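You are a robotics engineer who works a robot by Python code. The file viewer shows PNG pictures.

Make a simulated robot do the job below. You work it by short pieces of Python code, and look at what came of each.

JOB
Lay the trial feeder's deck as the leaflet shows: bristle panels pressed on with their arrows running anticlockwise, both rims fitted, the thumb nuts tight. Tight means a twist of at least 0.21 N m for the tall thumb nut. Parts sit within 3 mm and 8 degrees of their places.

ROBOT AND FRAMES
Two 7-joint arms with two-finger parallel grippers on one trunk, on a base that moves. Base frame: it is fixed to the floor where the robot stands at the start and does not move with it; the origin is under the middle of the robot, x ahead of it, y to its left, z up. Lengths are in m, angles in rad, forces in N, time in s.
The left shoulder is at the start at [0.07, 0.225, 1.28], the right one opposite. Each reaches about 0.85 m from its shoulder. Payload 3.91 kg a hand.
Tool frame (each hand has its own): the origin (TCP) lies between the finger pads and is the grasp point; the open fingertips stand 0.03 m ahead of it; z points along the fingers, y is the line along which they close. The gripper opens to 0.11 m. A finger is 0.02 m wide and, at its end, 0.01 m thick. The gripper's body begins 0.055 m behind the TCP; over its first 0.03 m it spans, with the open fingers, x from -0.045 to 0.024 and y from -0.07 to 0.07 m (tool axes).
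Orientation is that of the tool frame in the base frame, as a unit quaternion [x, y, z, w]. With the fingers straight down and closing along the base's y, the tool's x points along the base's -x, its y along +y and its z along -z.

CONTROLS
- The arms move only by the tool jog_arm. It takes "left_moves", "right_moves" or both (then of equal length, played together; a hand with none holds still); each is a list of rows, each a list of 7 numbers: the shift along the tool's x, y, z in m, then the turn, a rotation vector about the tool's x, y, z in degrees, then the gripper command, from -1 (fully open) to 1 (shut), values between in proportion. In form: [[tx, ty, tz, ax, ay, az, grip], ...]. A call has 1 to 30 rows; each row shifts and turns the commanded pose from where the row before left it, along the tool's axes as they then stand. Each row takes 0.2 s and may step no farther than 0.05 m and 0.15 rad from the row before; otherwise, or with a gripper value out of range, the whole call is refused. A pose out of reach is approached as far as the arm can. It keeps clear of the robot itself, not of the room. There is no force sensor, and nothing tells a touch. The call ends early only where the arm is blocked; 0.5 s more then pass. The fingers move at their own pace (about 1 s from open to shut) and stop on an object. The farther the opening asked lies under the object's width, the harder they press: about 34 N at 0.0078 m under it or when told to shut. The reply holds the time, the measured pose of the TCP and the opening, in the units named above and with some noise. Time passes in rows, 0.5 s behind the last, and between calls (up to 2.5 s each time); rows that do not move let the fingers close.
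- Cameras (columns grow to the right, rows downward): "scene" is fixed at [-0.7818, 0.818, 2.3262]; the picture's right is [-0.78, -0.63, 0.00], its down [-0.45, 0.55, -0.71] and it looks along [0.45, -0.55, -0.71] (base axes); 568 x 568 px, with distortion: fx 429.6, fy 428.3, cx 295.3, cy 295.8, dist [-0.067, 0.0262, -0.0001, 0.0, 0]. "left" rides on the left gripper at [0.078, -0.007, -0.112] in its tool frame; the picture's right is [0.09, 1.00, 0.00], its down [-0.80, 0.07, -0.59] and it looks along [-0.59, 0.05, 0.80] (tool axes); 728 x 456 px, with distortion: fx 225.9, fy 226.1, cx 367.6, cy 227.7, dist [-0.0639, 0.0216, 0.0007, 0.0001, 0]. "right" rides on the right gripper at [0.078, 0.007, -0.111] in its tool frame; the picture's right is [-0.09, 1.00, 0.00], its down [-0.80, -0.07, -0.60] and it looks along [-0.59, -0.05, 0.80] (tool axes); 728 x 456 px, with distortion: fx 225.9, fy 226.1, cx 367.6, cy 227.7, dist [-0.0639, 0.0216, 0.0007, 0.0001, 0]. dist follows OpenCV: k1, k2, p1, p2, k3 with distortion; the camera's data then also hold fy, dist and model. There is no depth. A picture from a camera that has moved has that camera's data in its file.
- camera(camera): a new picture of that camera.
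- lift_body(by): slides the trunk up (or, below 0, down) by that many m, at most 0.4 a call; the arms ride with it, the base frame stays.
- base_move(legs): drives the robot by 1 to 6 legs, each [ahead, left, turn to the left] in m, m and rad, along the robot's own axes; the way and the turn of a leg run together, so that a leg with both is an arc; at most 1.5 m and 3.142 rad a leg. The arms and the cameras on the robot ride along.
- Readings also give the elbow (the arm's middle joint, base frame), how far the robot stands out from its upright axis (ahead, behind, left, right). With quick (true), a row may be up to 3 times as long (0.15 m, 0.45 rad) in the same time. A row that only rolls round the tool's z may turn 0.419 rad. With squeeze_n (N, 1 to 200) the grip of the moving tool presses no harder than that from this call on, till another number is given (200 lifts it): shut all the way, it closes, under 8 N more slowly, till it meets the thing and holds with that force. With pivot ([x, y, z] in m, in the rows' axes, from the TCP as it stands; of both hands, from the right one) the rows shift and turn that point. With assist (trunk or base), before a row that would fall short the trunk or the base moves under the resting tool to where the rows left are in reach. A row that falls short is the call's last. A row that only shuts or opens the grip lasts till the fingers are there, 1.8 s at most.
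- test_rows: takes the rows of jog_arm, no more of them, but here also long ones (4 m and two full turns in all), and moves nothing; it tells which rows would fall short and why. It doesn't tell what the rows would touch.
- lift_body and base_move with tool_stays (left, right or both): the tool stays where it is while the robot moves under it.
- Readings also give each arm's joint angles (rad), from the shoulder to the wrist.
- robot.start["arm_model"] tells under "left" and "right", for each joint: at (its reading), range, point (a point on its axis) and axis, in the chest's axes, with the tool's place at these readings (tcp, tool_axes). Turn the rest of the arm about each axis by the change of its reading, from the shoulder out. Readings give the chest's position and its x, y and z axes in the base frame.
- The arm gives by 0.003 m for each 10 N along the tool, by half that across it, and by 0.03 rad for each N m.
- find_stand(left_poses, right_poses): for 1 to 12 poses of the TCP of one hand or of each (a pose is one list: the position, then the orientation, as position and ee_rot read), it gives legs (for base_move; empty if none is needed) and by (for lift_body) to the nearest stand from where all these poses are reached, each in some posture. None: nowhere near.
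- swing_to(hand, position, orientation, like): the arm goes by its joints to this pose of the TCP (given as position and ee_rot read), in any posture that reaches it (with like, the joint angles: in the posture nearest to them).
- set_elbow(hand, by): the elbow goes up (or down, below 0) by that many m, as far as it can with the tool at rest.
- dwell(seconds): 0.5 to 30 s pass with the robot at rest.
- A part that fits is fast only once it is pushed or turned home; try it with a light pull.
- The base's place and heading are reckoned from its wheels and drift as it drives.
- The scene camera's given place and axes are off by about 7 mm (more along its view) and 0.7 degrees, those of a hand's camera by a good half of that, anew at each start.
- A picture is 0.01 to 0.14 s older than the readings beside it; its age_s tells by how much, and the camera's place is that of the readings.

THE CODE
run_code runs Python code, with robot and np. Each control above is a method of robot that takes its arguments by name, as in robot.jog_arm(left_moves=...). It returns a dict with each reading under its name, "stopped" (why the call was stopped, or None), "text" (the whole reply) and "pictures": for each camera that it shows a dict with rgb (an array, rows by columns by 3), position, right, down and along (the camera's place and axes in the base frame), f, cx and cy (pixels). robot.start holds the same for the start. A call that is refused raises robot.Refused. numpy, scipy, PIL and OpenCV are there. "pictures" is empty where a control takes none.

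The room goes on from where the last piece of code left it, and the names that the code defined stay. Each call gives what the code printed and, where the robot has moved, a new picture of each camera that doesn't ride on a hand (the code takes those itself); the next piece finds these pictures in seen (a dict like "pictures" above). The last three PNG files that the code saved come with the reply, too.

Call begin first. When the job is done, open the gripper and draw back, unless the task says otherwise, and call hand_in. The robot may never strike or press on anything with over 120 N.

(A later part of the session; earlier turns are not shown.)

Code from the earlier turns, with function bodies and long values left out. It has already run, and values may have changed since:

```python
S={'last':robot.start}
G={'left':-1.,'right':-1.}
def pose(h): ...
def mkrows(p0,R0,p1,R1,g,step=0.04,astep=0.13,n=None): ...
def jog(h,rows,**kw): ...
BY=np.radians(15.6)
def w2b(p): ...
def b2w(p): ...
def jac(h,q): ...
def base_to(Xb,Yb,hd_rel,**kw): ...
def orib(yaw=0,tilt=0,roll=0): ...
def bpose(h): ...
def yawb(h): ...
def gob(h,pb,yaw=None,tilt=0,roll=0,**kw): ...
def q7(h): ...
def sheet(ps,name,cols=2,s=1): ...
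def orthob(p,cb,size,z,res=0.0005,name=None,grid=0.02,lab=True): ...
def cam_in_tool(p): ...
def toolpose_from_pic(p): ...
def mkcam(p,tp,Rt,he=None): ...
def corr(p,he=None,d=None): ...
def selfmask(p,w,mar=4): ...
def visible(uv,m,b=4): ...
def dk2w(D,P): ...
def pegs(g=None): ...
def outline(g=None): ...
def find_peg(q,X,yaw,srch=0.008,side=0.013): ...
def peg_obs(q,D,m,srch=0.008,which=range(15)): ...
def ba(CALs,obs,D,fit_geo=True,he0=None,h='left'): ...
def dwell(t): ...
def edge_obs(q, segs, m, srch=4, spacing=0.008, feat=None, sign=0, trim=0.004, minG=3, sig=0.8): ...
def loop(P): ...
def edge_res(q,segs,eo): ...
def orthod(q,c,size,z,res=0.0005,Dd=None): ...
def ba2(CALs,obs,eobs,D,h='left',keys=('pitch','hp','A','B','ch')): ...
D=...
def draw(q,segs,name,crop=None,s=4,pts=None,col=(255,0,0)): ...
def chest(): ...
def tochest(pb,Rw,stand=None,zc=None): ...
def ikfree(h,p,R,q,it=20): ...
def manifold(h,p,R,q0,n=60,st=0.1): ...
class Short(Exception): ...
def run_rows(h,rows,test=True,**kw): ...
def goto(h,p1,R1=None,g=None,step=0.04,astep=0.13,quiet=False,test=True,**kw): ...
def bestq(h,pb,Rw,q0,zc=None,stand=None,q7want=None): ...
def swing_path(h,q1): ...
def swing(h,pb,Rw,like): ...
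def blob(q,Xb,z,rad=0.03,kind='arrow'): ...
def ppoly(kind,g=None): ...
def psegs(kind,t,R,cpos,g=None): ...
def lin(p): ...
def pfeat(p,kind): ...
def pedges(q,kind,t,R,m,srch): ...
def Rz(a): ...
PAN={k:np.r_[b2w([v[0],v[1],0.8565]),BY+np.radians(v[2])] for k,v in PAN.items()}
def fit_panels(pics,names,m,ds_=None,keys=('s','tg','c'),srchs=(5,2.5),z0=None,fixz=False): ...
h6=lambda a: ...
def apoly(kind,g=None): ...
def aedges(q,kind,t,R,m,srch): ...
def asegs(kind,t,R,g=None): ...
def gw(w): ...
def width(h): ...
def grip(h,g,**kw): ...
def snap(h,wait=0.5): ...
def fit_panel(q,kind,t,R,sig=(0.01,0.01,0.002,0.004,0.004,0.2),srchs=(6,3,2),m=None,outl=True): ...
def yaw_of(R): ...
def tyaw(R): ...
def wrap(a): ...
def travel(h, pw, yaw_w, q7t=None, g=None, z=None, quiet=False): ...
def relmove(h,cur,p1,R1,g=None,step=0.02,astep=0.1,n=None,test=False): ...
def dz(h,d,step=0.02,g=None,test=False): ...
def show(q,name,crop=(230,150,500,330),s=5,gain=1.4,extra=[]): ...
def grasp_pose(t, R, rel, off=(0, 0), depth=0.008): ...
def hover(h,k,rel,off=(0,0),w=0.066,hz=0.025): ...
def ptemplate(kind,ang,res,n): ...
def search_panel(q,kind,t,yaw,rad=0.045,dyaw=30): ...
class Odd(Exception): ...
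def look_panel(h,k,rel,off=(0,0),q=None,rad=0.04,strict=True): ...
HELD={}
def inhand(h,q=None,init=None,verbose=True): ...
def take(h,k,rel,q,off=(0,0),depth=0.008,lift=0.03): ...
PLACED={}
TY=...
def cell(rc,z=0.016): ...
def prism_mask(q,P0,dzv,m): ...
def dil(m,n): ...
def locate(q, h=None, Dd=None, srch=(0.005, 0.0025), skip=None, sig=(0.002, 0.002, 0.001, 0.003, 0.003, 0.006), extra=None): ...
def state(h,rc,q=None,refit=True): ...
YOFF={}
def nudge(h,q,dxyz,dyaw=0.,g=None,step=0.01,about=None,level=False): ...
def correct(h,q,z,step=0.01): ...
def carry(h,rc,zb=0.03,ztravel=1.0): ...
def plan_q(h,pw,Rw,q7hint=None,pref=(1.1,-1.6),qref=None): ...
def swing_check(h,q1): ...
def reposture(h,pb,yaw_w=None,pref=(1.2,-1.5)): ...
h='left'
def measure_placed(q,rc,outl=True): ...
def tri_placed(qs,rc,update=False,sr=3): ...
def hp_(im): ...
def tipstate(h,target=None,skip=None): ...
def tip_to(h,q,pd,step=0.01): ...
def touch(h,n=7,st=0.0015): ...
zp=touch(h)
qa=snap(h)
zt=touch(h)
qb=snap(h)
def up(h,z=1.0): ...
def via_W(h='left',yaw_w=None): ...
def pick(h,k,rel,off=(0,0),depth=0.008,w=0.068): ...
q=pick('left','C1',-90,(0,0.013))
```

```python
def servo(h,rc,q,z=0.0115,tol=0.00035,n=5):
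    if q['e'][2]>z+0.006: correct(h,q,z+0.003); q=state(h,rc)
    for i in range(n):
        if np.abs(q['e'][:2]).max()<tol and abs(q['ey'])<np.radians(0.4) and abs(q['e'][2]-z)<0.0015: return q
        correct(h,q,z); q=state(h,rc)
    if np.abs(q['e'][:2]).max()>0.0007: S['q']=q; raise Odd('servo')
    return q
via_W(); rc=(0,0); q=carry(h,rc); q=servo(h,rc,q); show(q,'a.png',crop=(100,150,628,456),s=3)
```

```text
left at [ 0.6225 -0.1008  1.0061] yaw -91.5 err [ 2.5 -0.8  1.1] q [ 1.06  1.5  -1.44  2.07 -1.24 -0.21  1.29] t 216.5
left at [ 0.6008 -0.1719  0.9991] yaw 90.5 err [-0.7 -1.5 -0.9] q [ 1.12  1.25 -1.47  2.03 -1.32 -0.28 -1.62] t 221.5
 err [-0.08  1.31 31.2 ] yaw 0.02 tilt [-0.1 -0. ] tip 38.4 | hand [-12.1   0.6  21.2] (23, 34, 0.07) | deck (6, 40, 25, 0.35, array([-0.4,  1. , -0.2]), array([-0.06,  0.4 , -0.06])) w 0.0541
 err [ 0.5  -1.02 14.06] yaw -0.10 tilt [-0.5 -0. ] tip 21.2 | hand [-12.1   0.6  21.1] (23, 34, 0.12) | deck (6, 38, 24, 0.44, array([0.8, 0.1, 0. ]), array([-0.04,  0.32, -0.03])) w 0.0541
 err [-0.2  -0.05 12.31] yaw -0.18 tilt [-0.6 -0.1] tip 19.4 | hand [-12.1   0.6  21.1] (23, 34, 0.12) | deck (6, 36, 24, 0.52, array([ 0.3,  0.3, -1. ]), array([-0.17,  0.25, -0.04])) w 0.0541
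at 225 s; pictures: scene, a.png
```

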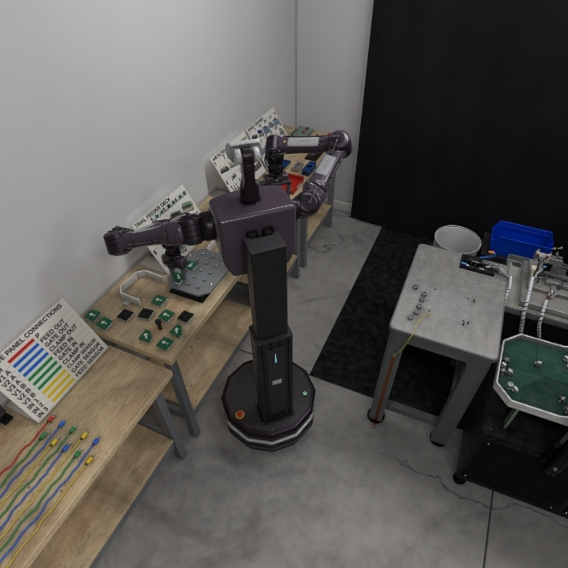

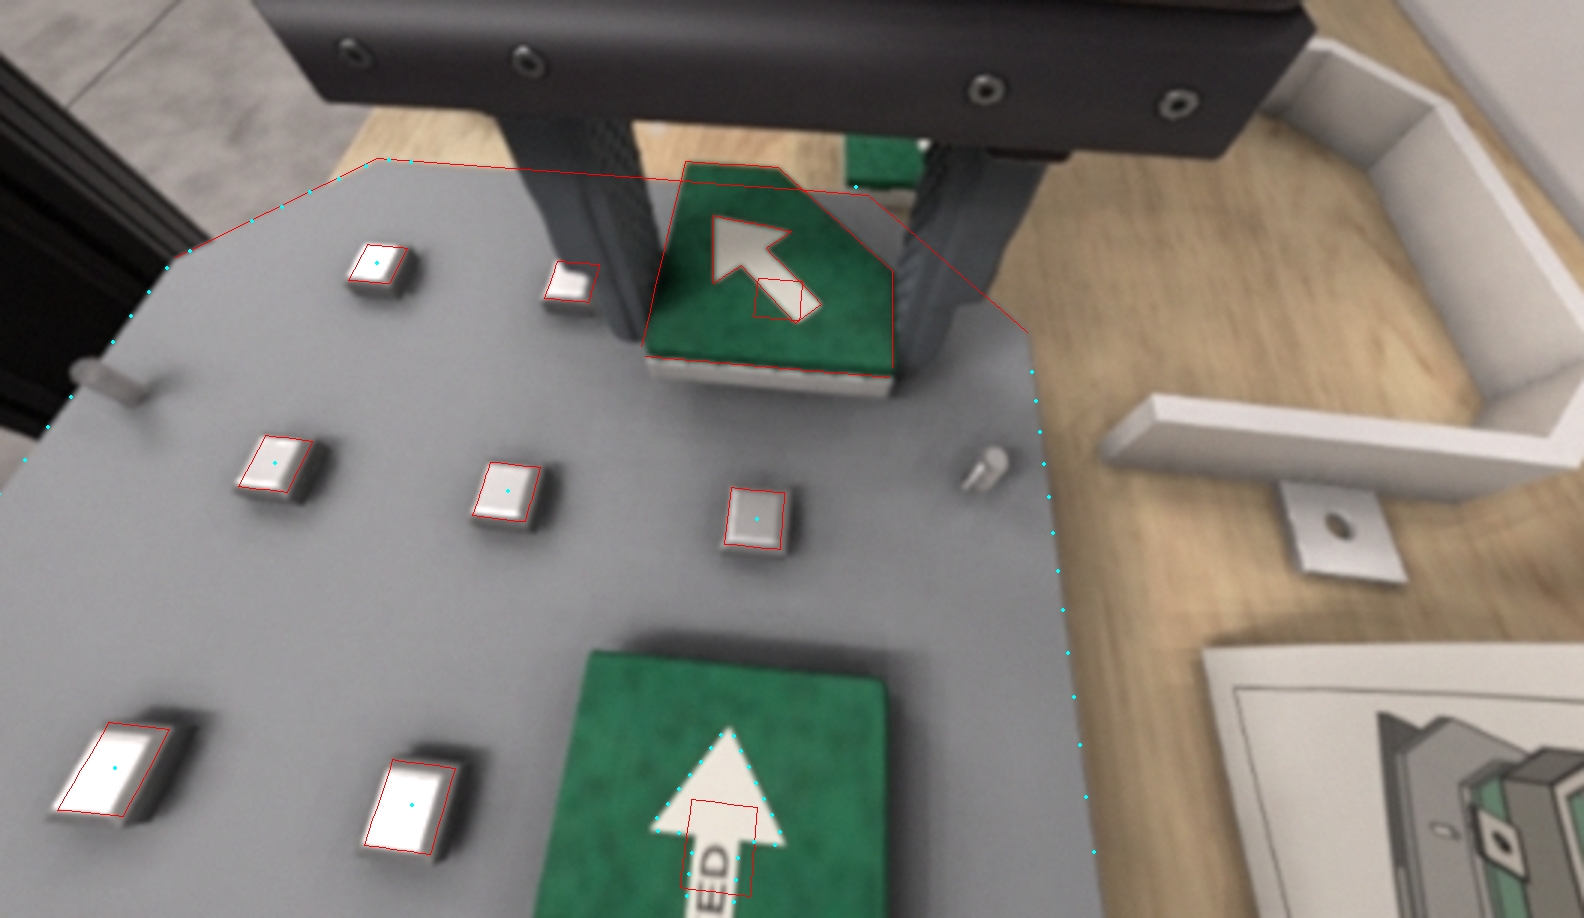

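```python
ZSEAT=0.0021
def tz(h,d,step=0.002,g=None):
    n=max(1,int(np.ceil(abs(d)/step))); return run_rows(h,[[0,0,d/n,0,0,0,G[h] if g is None else g]]*n,test=False)
def insert(h,rc,q,over=0.011,pull=0.0025):
    zc=q['e'][2]; tz(h,zc-0.005); zc=0.005; q=state(h,rc)
    if q['e'][2]>0.0068: S['q']=q; raise Odd('not entering')
    tz(h,zc-ZSEAT+0.003); q=state(h,rc)
    if q['e'][2]>0.0055: S['q']=q; raise Odd('not going down')
    tz(h,over-0.003); q=state(h,rc); z0=q['e'][2]; print('   pitch',S['last']['chest axes'][2])
    tz(h,-over-pull,step=0.003); q=state(h,rc); print('   pitch',S['last']['chest axes'][2])
    ok=q['e'][2]-z0<0.0005; print('seat %.2f pulled %.2f'%(z0*1e3,q['e'][2]*1e3),'FAST' if ok else 'LOOSE')
    tz(h,pull)
    if not ok: S['q']=q; raise Odd('loose')
    release(h,rc); return q
def release(h,rc,w=0.064):
    grip(h,gw(w)); k=HELD[h][0]; HELD[h]=None
    PLACED[rc]=(k,np.r_[cell(rc,0.0177),np.radians(TY[rc]+YOFF.get(k,0))]); dz(h,0.03,step=0.01)
q=insert(h,rc,q); q=snap(h); measure_placed(q,rc); show(q,'a.png',crop=(100,150,628,456),s=3)
```

```text
err [-0.01  0.08  4.56] yaw -0.34 tilt [-0.9 -0.1] tip 11.8 | hand [-12.2   0.6  21.2] (23, 34, 0.1) | deck (6, 36, 22, 0.43, array([0.3, 1. , 0.4]), array([-0.01,  0.33, -0.12])) w 0.0541
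 err [-0.29  0.68  1.3 ] yaw -0.17 tilt [-1.  -0.3] tip 8.7 | hand [-12.3   0.6  21.4] (23, 34, 0.1) | deck (6, 32, 22, 0.45, array([-0.4, -0.7,  0.4]), array([-0.02,  0.42, -0.01])) w 0.0541
 err [-0.29  0.77  1.23] yaw -0.11 tilt [-1.1 -0.4] tip 8.7 | hand [-12.4   0.6  21.5] (23, 34, 0.12) | deck (6, 33, 22, 0.45, array([-0.5, -0. , -1.1]), array([-0.01,  0.45, -0.09])) w 0.0541
   pitch [-0.0002, -0.0005, 1.0]
 err [-0.32  0.84  1.11] yaw -0.09 tilt [-1.  -0.3] tip 8.6 | hand [-12.5   0.7  21.5] (23, 34, 0.1) | deck (6, 34, 22, 0.48, array([-0.5,  0. , -1.1]), array([-0.  ,  0.45, -0.09])) w 0.0541
   pitch [0.004, -0.0008, 1.0]
seat 1.23 pulled 1.11 FAST
(0, 0) C1 off [-0.41  1.   16.71] yaw -0.28 tilt [-1.2 -1.5] (40, 34, 0.11) (6, 42, 26, 0.33, array([ 0.1,  0. , -0.3]), array([0.  , 0.47, 0.01]))
at 235 s; pictures: scene, a.png
```

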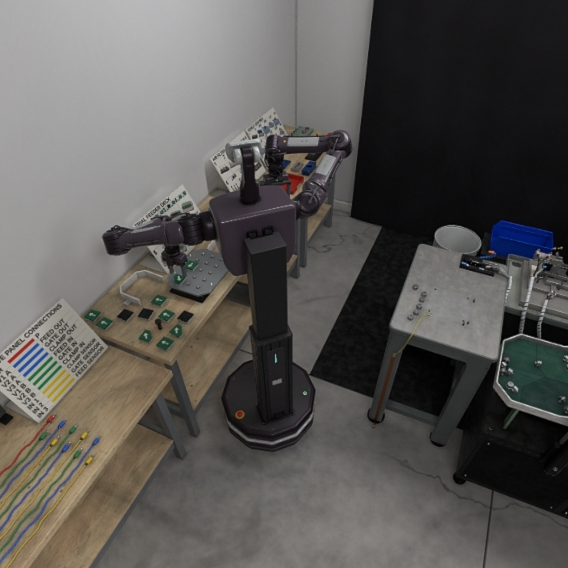

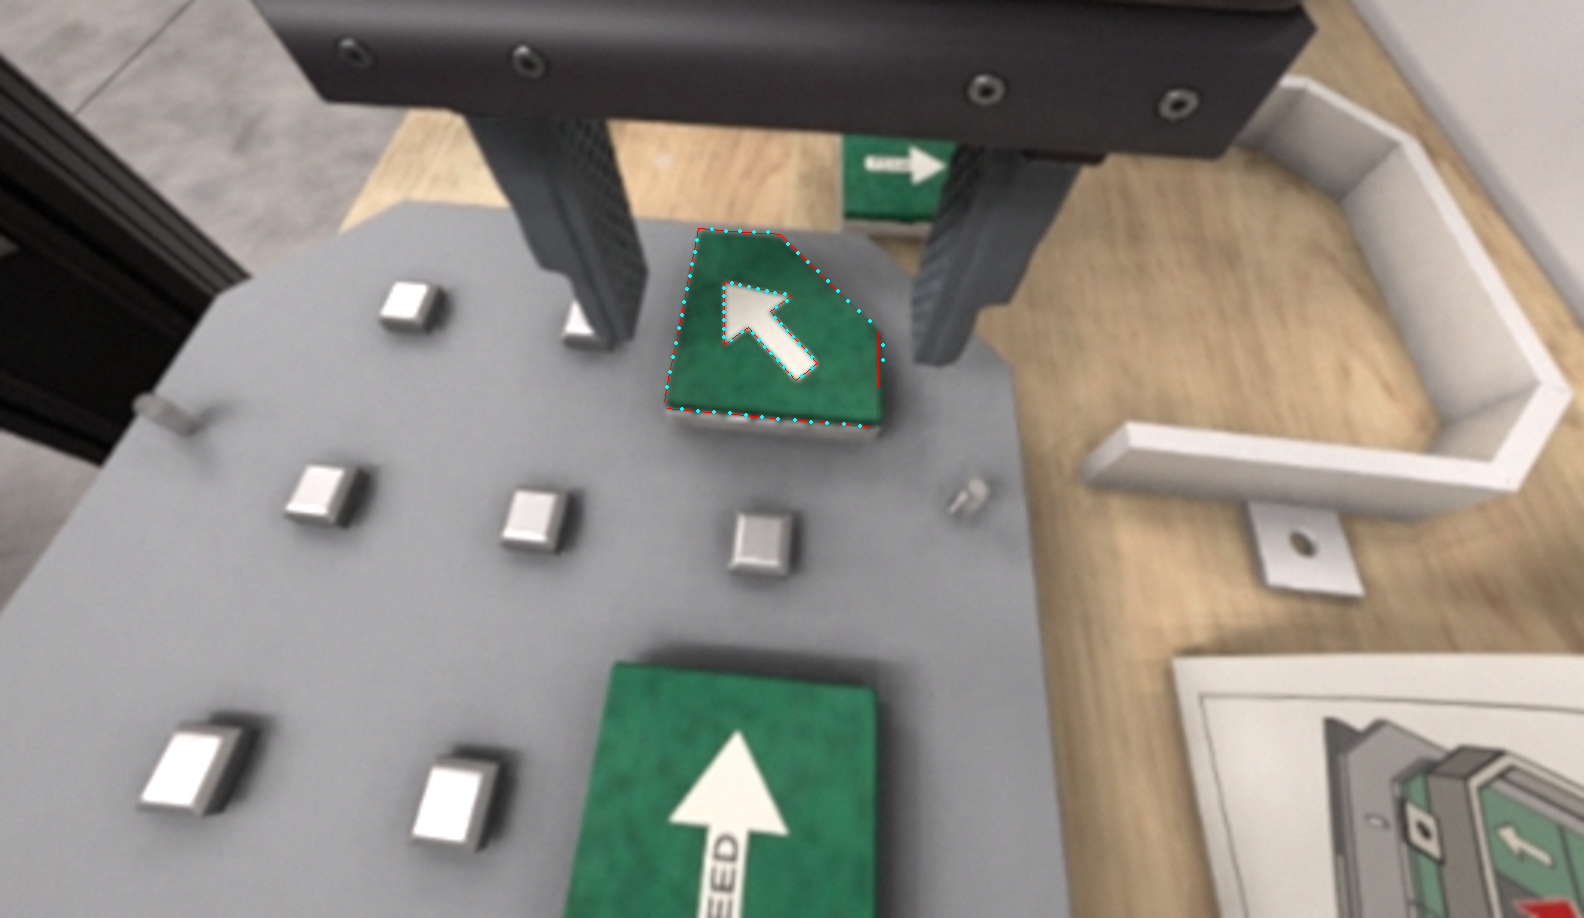

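```python
PLACED[(0,2)]=('S3',np.r_[cell((0,2),0.0177),np.radians(90)])
via_W(); q=pick('left','S2',0,(0,-0.017),w=0.10); show(q,'a.png')
```

```text
left at [ 0.6186 -0.0994  1.0039] yaw 90.9 err [-1.4  0.6 -1.1] q [ 1.09  1.51 -1.49  2.09 -1.23 -0.22 -1.81] t 237.6
left at [0.7875 0.1649 1.0048] yaw -1.6 err [3.1 0.  0.9] q [ 1.1   1.73 -1.59  1.31 -1.12  0.18  1.94] t 246.2
S2 [0.7835 0.1818 0.8573] yaw -1.5 score 0.95 (48, 34, 0.15) moved 1.4 to grasp [ 0.8 -1.5 25.3] [-0.    0.12 -0.31] w 0.1
S2 [0.7829 0.1823 0.8567] yaw -1.4 score 0.86 (39, 34, 0.14) moved 0.8 to grasp [ 0.2  1.  -8.4] [-0.06 -0.01  0.09] w 0.1
S2 [0.7835 0.1821 0.857 ] yaw -1.5 score 0.86 (39, 34, 0.12) moved 0.6 to grasp [ 0.5  0.5 -8.6] [-0.04 -0.06  0.14] w 0.1
closed 0.054
in hand S2 [-0.28  0.17 21.49] tilt [-1.12  0.36] yaw -0.19 (26, 34, 0.12) w 0.054
at 254 s; pictures: scene, a.png
```

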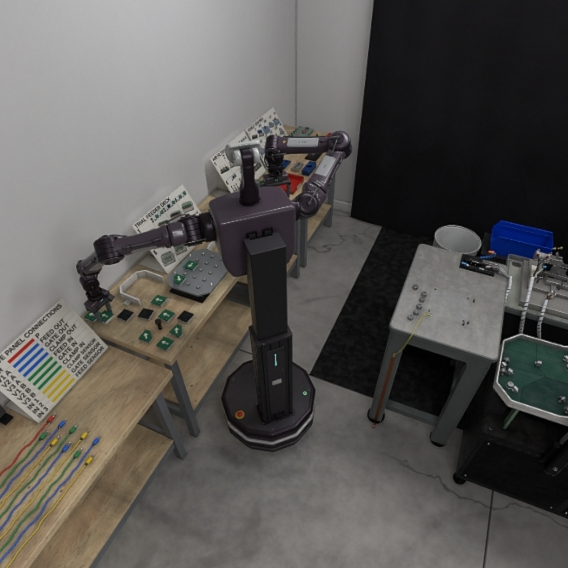

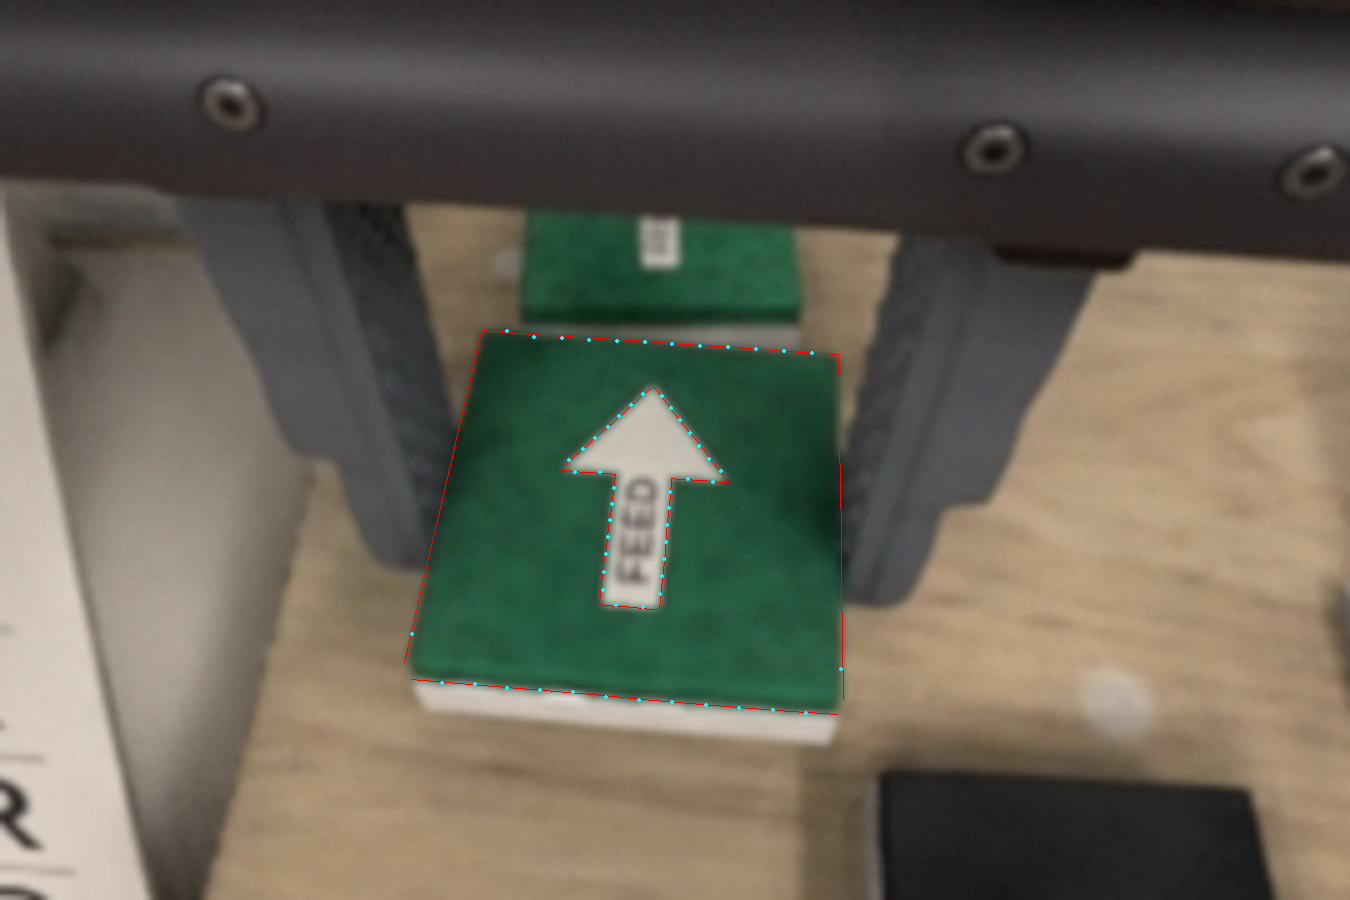

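```python
def pfeat(p,kind):
    im=lin(p)
    return -im[...,1] if kind=='K' else -im[...,0]
def slip(h,q):
    k,t0,R0=HELD[h]; tp,Rt=q['tool']
    if k[0]=='K':
        sg=psegs('K',tp+Rt.apply(t0),Rt*R0,q['position']); eo=edge_obs(q,sg,q['mask'],srch=3,spacing=0.004,feat=pfeat(q,'K'),sign=1,minG=6,sig=0.6)
    else:
        sg=asegs(k[0],tp+Rt.apply(t0),Rt*R0); eo=aedges(q,k[0],tp+Rt.apply(t0),Rt*R0,q['mask'],3)
    r=edge_res(q,sg,eo); q['dbg']=(psegs(k[0],tp+Rt.apply(t0),Rt*R0,q['position']),None)
    return len(eo),round(float(np.sqrt(np.mean(r**2))),2) if len(eo) else 9
def state(h,rc,q=None,refit=False):
    q=q or snap(h)
    if refit: inhand(h,q,verbose=False)
    sl=slip(h,q); q['slip']=sl
    T,R=locate(q,h); k,tl,Rl=HELD[h]; tp,Rt=q['tool']
    Rp=R.inv()*Rt*Rl
    top=R.inv().apply(tp+Rt.apply(tl)-T); e=top+R.inv().apply(Rt.apply([0,0,0.016]))-cell(rc,0)
    ey=wrap(yaw_of(Rp)-np.radians(TY[rc]+YOFF.get(k,0))); tip=R.inv().apply(tp+Rt.apply([0,0,0.03])-T)[2]
    q['e']=e; q['ey']=ey; q['tip']=tip; q['top']=top; S['q']=q
    print(' err',np.round(e*1000,2),'yaw %.2f'%np.degrees(ey),'tilt',np.round(np.degrees((R.inv()*Rt).as_matrix()[:2,2]),1),'tip %.1f'%(tip*1e3),'| slip',sl,'| deck',q['dinf'],'w',q['w'])
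    return q
def firm(h,n=2):
    # average in-hand fits; the pads hold the panel level and square
    k=HELD[h][0]; ts=[]
    for i in range(n):
        q=snap(h,0.5 if i==0 else 0); k,t0,R0=HELD[h]; tp,Rt=q['tool']
        t,R,inf=fit_panel(q,k[0],tp+Rt.apply(t0),Rt*R0,sig=(0.003,0.003,0.001,0.01,0.01,0.03),srchs=(3,2))
        ts.append(Rt.inv().apply(t-tp)); HELD[h]=(k,np.mean(ts,0),Rt.inv()*R)
    print('in hand',k,np.round(np.array(ts)*1000,2).tolist(),'tilt',np.round(np.degrees(HELD[h][2].as_matrix()[:2,2]),2),'yaw %.2f'%np.degrees(tyaw(Rt)-yaw_of(R)),inf,q['w'])
    return q
via_W(); firm(h); rc=(0,1); q=carry(h,rc,zb=0.04); q=servo(h,rc,q,z=0.0235); show(q,'a.png',crop=(100,150,628,456),s=3)
```

```text
left at [ 0.6188 -0.0989  1.002 ] yaw -1.2 err [-1.2  1.1 -3. ] q [ 1.02  1.5  -1.42  2.09 -1.24 -0.23  2.88] t 258.0
in hand S2 [[-0.36, 0.17, 21.64], [-0.41, 0.18, 21.73]] tilt [-0.94  0.08] yaw -0.16 (26, 34, 0.09) 0.054
left at [ 0.602  -0.2155  0.9999] yaw 90.4 err [ 0.2 -1.  -0.1] q [ 1.29  1.11 -1.62  1.95 -1.33 -0.23 -1.54] t 266.3
 err [-1.87  1.22 42.15] yaw 0.15 tilt [ 0.4 -0.3] tip 49.8 | slip (34, 0.2) | deck (4, 43, 34, 0.18, array([-0.2,  0.7,  0.2]), array([-0.16,  0.4 ,  0.03])) w 0.054
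 err [ 0.85 -0.55 26.93] yaw 0.14 tilt [ 0.4 -0.3] tip 34.6 | slip (34, 0.2) | deck (3, 39, 44, 0.2, array([-1. ,  0.6,  0.7]), array([-0.1 ,  0.26,  0.08])) w 0.054
 err [-0.86  0.01 22.9 ] yaw -0.37 tilt [ 0.3 -0.3] tip 30.6 | slip (34, 0.2) | deck (3, 36, 47, 0.2, array([-1. , -0.1, -0.5]), array([-0.09,  0.26,  0.02])) w 0.054
 err [ 1.13 -0.2  23.15] yaw 0.13 tilt [ 0.3 -0.3] tip 30.8 | slip (34, 0.2) | deck (3, 36, 47, 0.21, array([ 0.4, -0.7, -1.4]), array([-0.06,  0.25, -0.08])) w 0.054
 err [-0.5   0.4  23.18] yaw 0.13 tilt [ 0.3 -0.3] tip 30.9 | slip (34, 0.2) | deck (3, 37, 43, 0.23, array([ 0.4, -0.3, -0.9]), array([-0.04,  0.31, -0.  ])) w 0.054
 err [ 0.17 -0.25 23.48] yaw -0.39 tilt [ 0.2 -0.2] tip 31.2 | slip (34, 0.21) | deck (3, 36, 47, 0.23, array([-0.1,  0.4, -0.4]), array([-0.08,  0.27,  0.01])) w 0.054
at 273 s; pictures: scene, a.png
```

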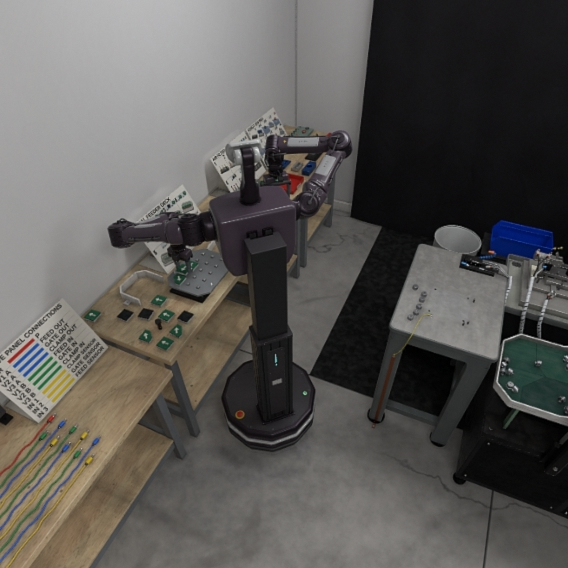

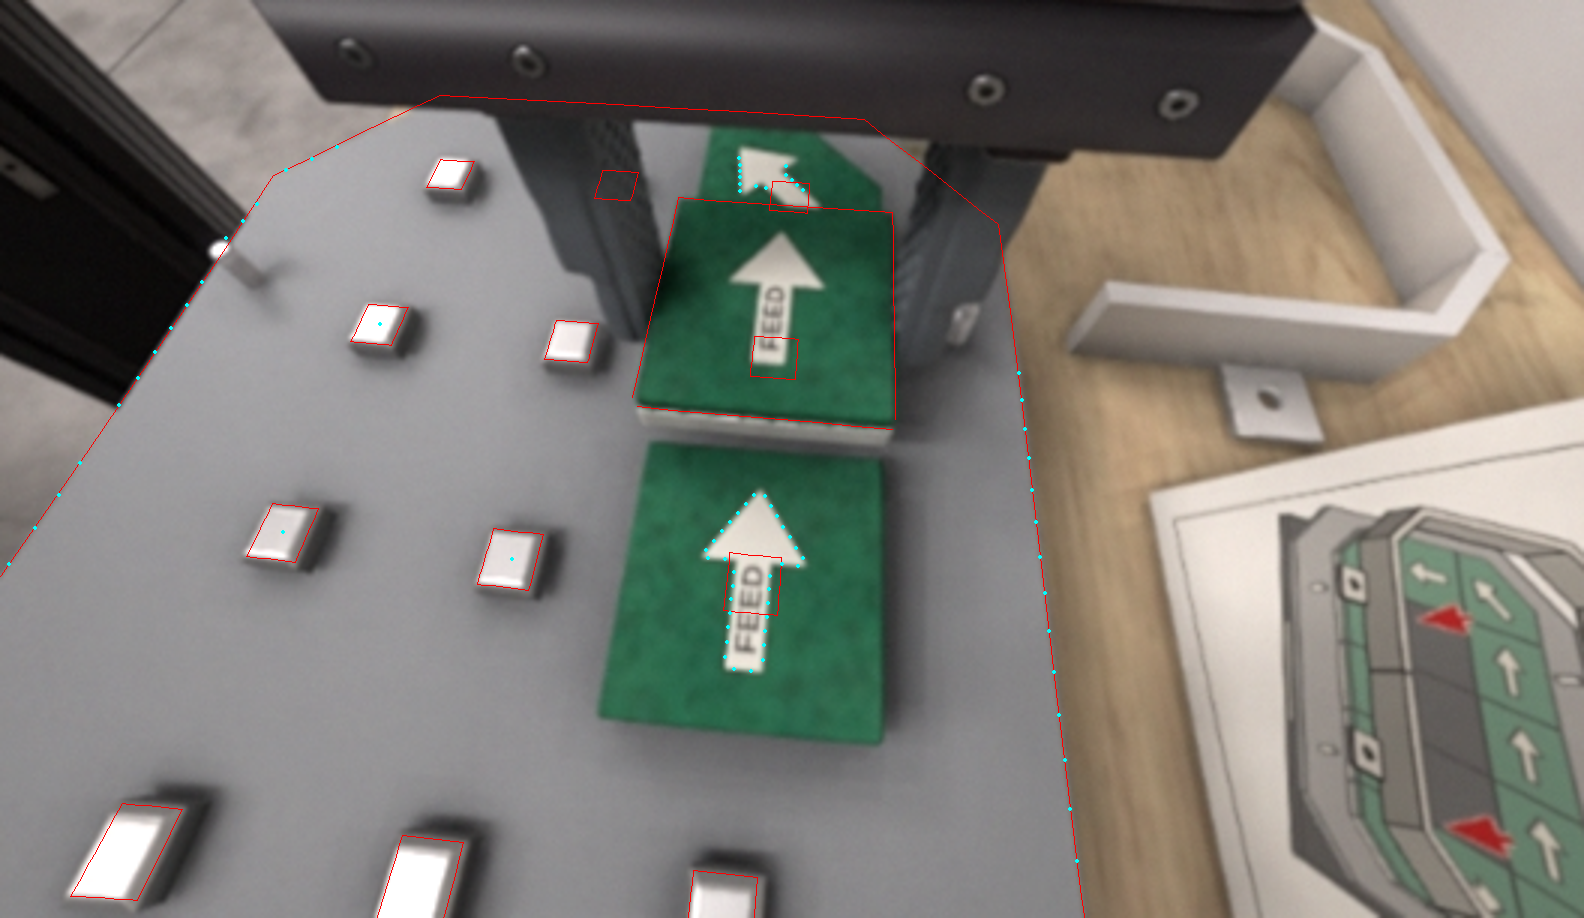

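```python
def correct(h,q,z,step=0.01):
    tp,Rt=q['tool']; c=tp+Rt.apply(HELD[h][1]); e=q['e']
    k=lambda v:-np.sign(v)*max(0.55*abs(v),abs(v)-0.0008)
    ey=q['ey']; ey=ey if abs(ey)>0.02 else 0.5*ey
    return nudge(h,q,[k(e[0]),k(e[1]),z-e[2]],-ey,about=c,step=step)
def lower(h,rc,q,zs=(0.0175,0.0115)):
    for z in zs:
        e=q['e']; 
        if np.abs(e[:2]).max()>0.0005: correct(h,q,z,step=0.002)
        else: tz(h,e[2]-z)
        q=state(h,rc)
        if q['e'][2]>z+0.0018 or q['slip'][1]>0.6: raise Odd('caught on the way down')
    return q
q=lower(h,rc,q); q=servo(h,rc,q,tol=0.0006); q=insert(h,rc,q); q=snap(h); measure_placed(q,rc,outl=False); show(q,'a.png',crop=(100,150,628,456),s=3)
```

```text
err [-0.36 -0.59 17.86] yaw -0.37 tilt [ 0.2 -0.2] tip 25.5 | slip (34, 0.2) | deck (3, 35, 48, 0.22, array([0.3, 0.2, 0.7]), array([-0.06,  0.25, -0.  ])) w 0.054
 err [ 0.48 -0.38 11.63] yaw -0.38 tilt [ 0.2 -0.3] tip 19.3 | slip (34, 0.2) | deck (3, 35, 45, 0.23, array([-0.3, -1.2,  0.7]), array([-0.08,  0.26,  0.03])) w 0.054
 err [-0.05  0.01  4.35] yaw 0.14 tilt [ 0.2 -0.3] tip 12.0 | slip (34, 0.2) | deck (3, 32, 38, 0.26, array([0.4, 0.8, 0.1]), array([-0.06,  0.12, -0.09])) w 0.054
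 err [ 0.28 -0.3   2.29] yaw 0.14 tilt [ 0.3 -0. ] tip 10.0 | slip (34, 0.2) | deck (3, 33, 36, 0.28, array([-0.6,  0.7, -0.1]), array([-0.04,  0.24,  0.04])) w 0.054
 err [ 0.28 -0.3   2.3 ] yaw 0.11 tilt [ 0.3 -0. ] tip 10.0 | slip (34, 0.19) | deck (3, 33, 36, 0.27, array([-0.6,  0.7, -0.1]), array([-0.04,  0.25,  0.03])) w 0.054
   pitch [0.0, -0.0009, 1.0]
 err [ 0.3  -0.3   2.33] yaw 0.10 tilt [ 0.2 -0.1] tip 10.0 | slip (34, 0.19) | deck (3, 31, 36, 0.28, array([-0.6,  0.7, -0. ]), array([-0.02,  0.26,  0.04])) w 0.054
   pitch [0.0042, -0.0017, 1.0]
seat 2.30 pulled 2.33 FAST
(0, 1) S2 off [ 0.11  0.42 17.35] yaw 0.07 tilt [-0.1  0.2] (0, 34, 0.07) (3, 41, 68, 0.17, array([-0.6,  0.7, -0.3]), array([-0.08,  0.22, -0.03]))
at 286 s; pictures: scene, a.png
```

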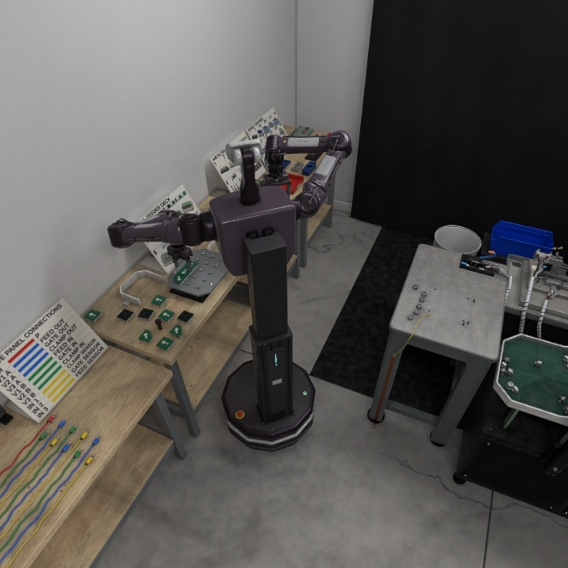

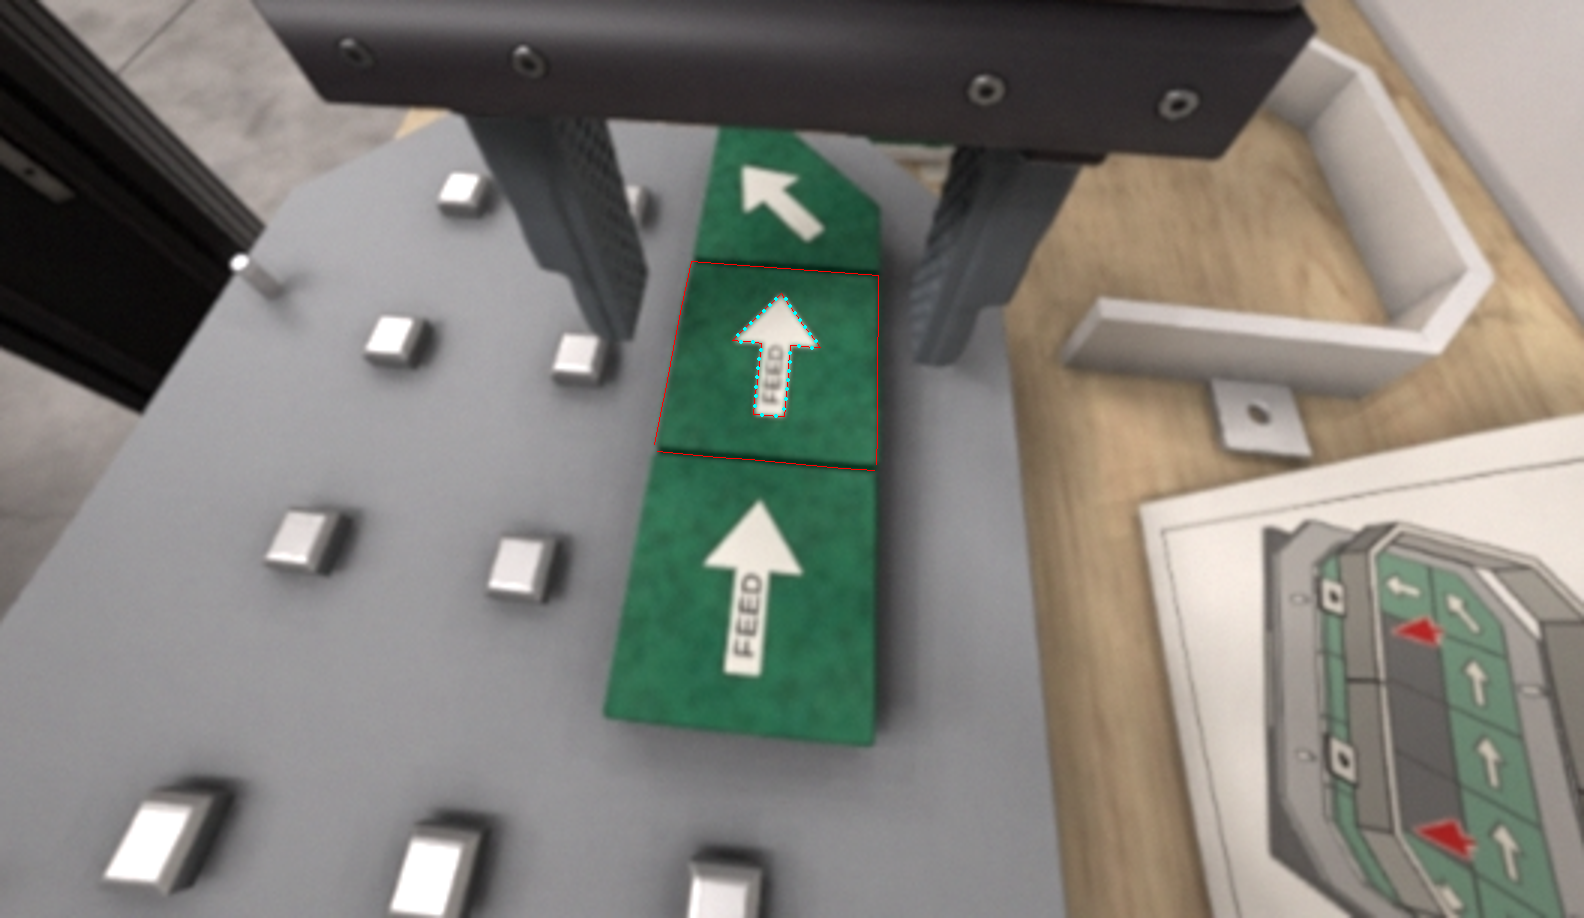

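```python
via_W(); travel(h,b2w([0.78,0.10,1.0]),BY+np.radians(4.6),g=gw(0.092))
p,R=pose(h); p1,R1=grasp_pose(PAN['S1'][:3],Rz(PAN['S1'][3]),0,(-0.010,-0.012),0.008)
rows=mkrows(p,R,np.r_[p1[:2],1.0],R1,G[h])+mkrows(np.r_[p1[:2],1.0],R1,p1,R1,G[h],0.02)
t=robot.test_rows(left_moves=rows); print(t['text'])
if 'every row' in t['text']:
    q=hover(h,'S1',0,(-0.010,-0.012),0.092); print(S['last']['left_joint angles']); draw(q,[],'a.png',None,2)
```

```text
left at [ 0.6203 -0.1001  1.0069] yaw 91.0 err [ 0.3 -0.1  1.9] q [ 1.23  1.51 -1.62  2.1  -1.24 -0.21 -1.79] t 288.3
left at [0.7816 0.1007 1.0003] yaw 4.8 err [1.6 0.7 0.3] q [ 1.06  1.68 -1.51  1.43 -1.12  0.11  2.21] t 298.6
every row is in reach
left at [0.8639 0.1535 1.0008] yaw 4.1 err [ 1.5 -0.6  0.5] q [ 1.09  1.39 -1.46  0.73 -1.26  0.21  1.78] t 300.2
S1 [0.8715 0.1659 0.8567] yaw 4.5 score 0.94 (48, 34, 0.15) moved 1.0 to grasp [ 1.1 -1.  21.8] [ 0.18 -0.   -0.06] w 0.0922
[0.918, 1.173, -1.585, 0.473, -1.028, 0.412, 1.847]
at 302 s; pictures: scene, a.png
```

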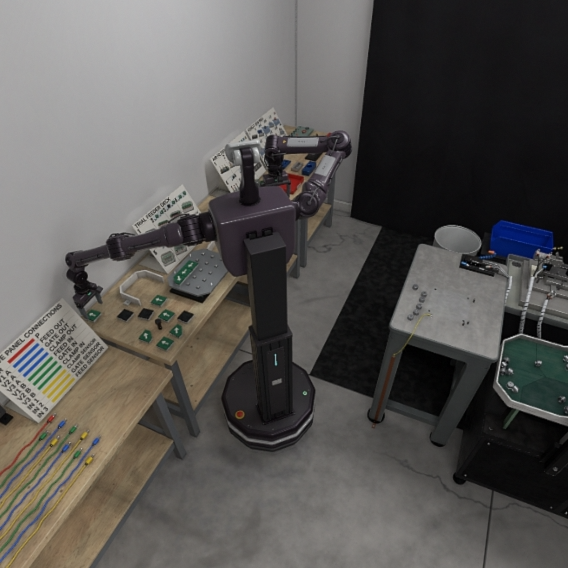

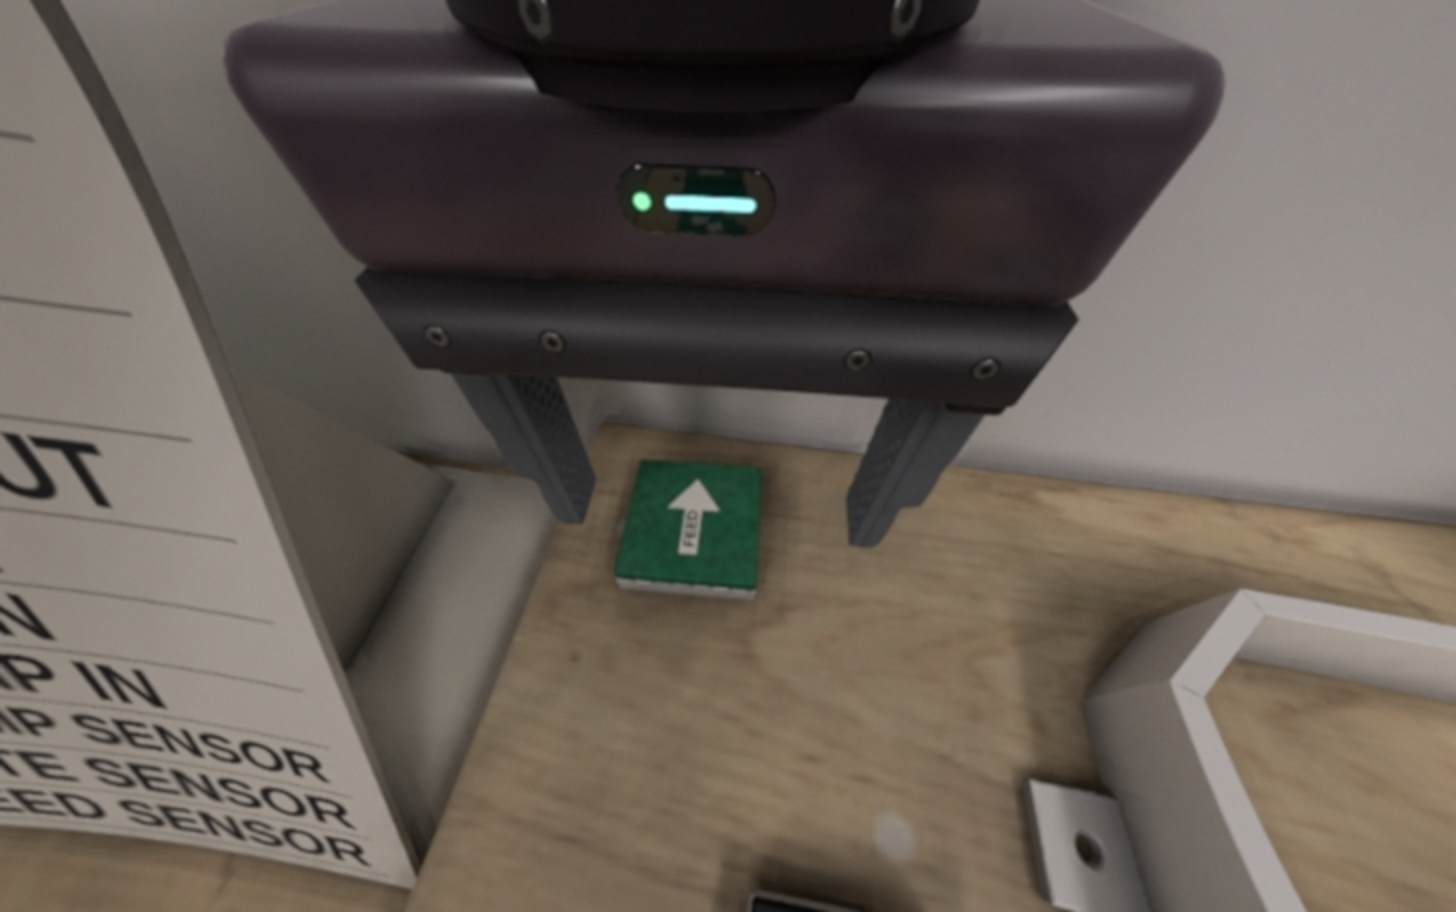

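```python
q=take(h,'S1',0,q,(-0.010,-0.012)); del PAN['S1']
gob(h,[0.80,0.12,0.96],quiet=True); via_W(); firm(h)
def place_deep(h,rc,nb=True):
    q=carry(h,rc,zb=0.04)
    if nb:
        q=servo(h,rc,q,z=0.0235,tol=0.0004); q=lower(h,rc,q); q=servo(h,rc,q,tol=0.0006)
    else: q=servo(h,rc,q,tol=0.0005)
    q=insert(h,rc,q); q=snap(h); locate(q); show(q,'a.png',crop=(100,150,628,456),s=3); return q
q=place_deep(h,(0,3))
```

```text
S1 [0.8703 0.1657 0.8567] yaw 4.5 score 0.86 (41, 34, 0.09) moved 1.2 to grasp [-0.1  0.6 -7.4] [-0.33  0.05 -0.04] w 0.0922
S1 [0.8711 0.1665 0.858 ] yaw 4.7 score 0.85 (41, 34, 0.12) moved 1.1 to grasp [-0.9  0.3 -8. ] [ 0.04  0.05 -0.07] w 0.0922
closed 0.0543
in hand S1 [-11.19   0.33  22.08] tilt [-0.89  0.34] yaw -0.86 (22, 34, 0.06) w 0.0543
left at [ 0.6188 -0.1004  1.0043] yaw 4.7 err [-1.2 -0.4 -0.7] q [ 0.88  1.5  -1.26  2.09 -1.25 -0.23  2.98] t 313.9
in hand S1 [[-11.18, 0.33, 22.22], [-11.17, 0.33, 22.2]] tilt [-1.03  0.29] yaw -0.77 (22, 34, 0.08) 0.0543
left at [ 0.6027 -0.3372  1.0038] yaw 89.8 err [-1.   0.1  3.8] q [ 1.53  0.69 -1.87  1.63 -1.24 -0.06 -1.43] t 322.6
 err [ 0.64  0.35 40.95] yaw -0.24 tilt [ 0.3 -0.2] tip 49.2 | slip (34, 0.17) | deck (4, 56, 0, 0.54, array([-0.2,  0.2, -0.5]), array([0.04, 0.44, 0.16])) w 0.0543
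 err [ 0.51 -0.16 26.51] yaw 0.18 tilt [ 0.2 -0.1] tip 34.7 | slip (34, 0.17) | deck (4, 51, 2, 0.41, array([-1.4, -1. , -0.4]), array([-0.09,  0.27,  0.28])) w 0.0543
 err [ 1.13  0.39 24.04] yaw 0.23 tilt [ 0.2 -0.1] tip 32.3 | slip (34, 0.17) | deck (4, 55, 2, 0.53, array([-0.3, -0.6, -0.4]), array([-0.05,  0.35,  0.14])) w 0.0543
 err [ 0.5  -0.1  23.32] yaw -0.30 tilt [ 0.2 -0.1] tip 31.6 | slip (34, 0.17) | deck (4, 56, 1, 0.45, array([-0.9, -1.5, -0.8]), array([-0.03,  0.41,  0.24])) w 0.0543
 err [-0.53  0.3  23.52] yaw -0.29 tilt [0.3 0. ] tip 31.7 | slip (34, 0.17) | deck (4, 56, 2, 0.53, array([-2. , -0.6, -0.2]), array([-0.05,  0.5 ,  0.21])) w 0.0543
 err [ 0.09 -0.63 23.49] yaw 0.20 tilt [0.2 0. ] tip 31.7 | slip (34, 0.17) | deck (4, 54, 0, 0.5, array([-0.3, -1.6, -1.2]), array([-0.05,  0.32,  0.15])) w 0.0543
 err [ 0.06 -0.58 23.62] yaw 0.22 tilt [ 0.2 -0. ] tip 31.8 | slip (34, 0.18) | deck (4, 51, 0, 0.57, array([-0.1, -1.6, -1.2]), array([-0.02,  0.4 ,  0.15])) w 0.0543
 err [ 0.59  0.11 17.84] yaw 0.22 tilt [0.1 0. ] tip 26.1 | slip (34, 0.17) | deck (4, 55, 2, 0.49, array([0.1, 0.2, 0.6]), array([-0.03,  0.26,  0.19])) w 0.0543
 err [-0.11  0.23 11.09] yaw -0.24 tilt [0.1 0.1] tip 19.3 | slip (34, 0.17) | deck (4, 54, 0, 0.48, array([-0.2, -0.3,  0.5]), array([-0.06,  0.27,  0.2 ])) w 0.0543
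 err [ 0.24 -0.19  5.03] yaw -0.19 tilt [-0.  0.] tip 13.2 | slip (34, 0.17) | deck (4, 53, 0, 0.48, array([-0.4, -0.2, -1. ]), array([0.02, 0.12, 0.19])) w 0.0543
 err [ 0.07 -0.59  3.42] yaw -0.23 tilt [ 0.2 -0.1] tip 11.7 | slip (34, 0.17) | deck (4, 54, 0, 0.55, array([-1.1, -0.2,  0.3]), array([-0.11,  0.32,  0.24])) w 0.0543
 err [ 0.26 -0.57  3.12] yaw -0.21 tilt [ 0.1 -0. ] tip 11.3 | slip (34, 0.18) | deck (4, 54, 0, 0.49, array([-0.7, -0.4,  0.2]), array([0.02, 0.18, 0.18])) w 0.0543
   pitch [0.0002, -0.0009, 1.0]
 err [ 0.19 -0.46  3.14] yaw -0.15 tilt [ 0.2 -0. ] tip 11.4 | slip (34, 0.19) | deck (4, 53, 0, 0.5, array([-0.5, -0.4,  0.2]), array([-0.  ,  0.21,  0.12])) w 0.0543
   pitch [0.0041, -0.0028, 1.0]
seat 3.12 pulled 3.14 FAST
at 344 s; pictures: scene, a.png
```

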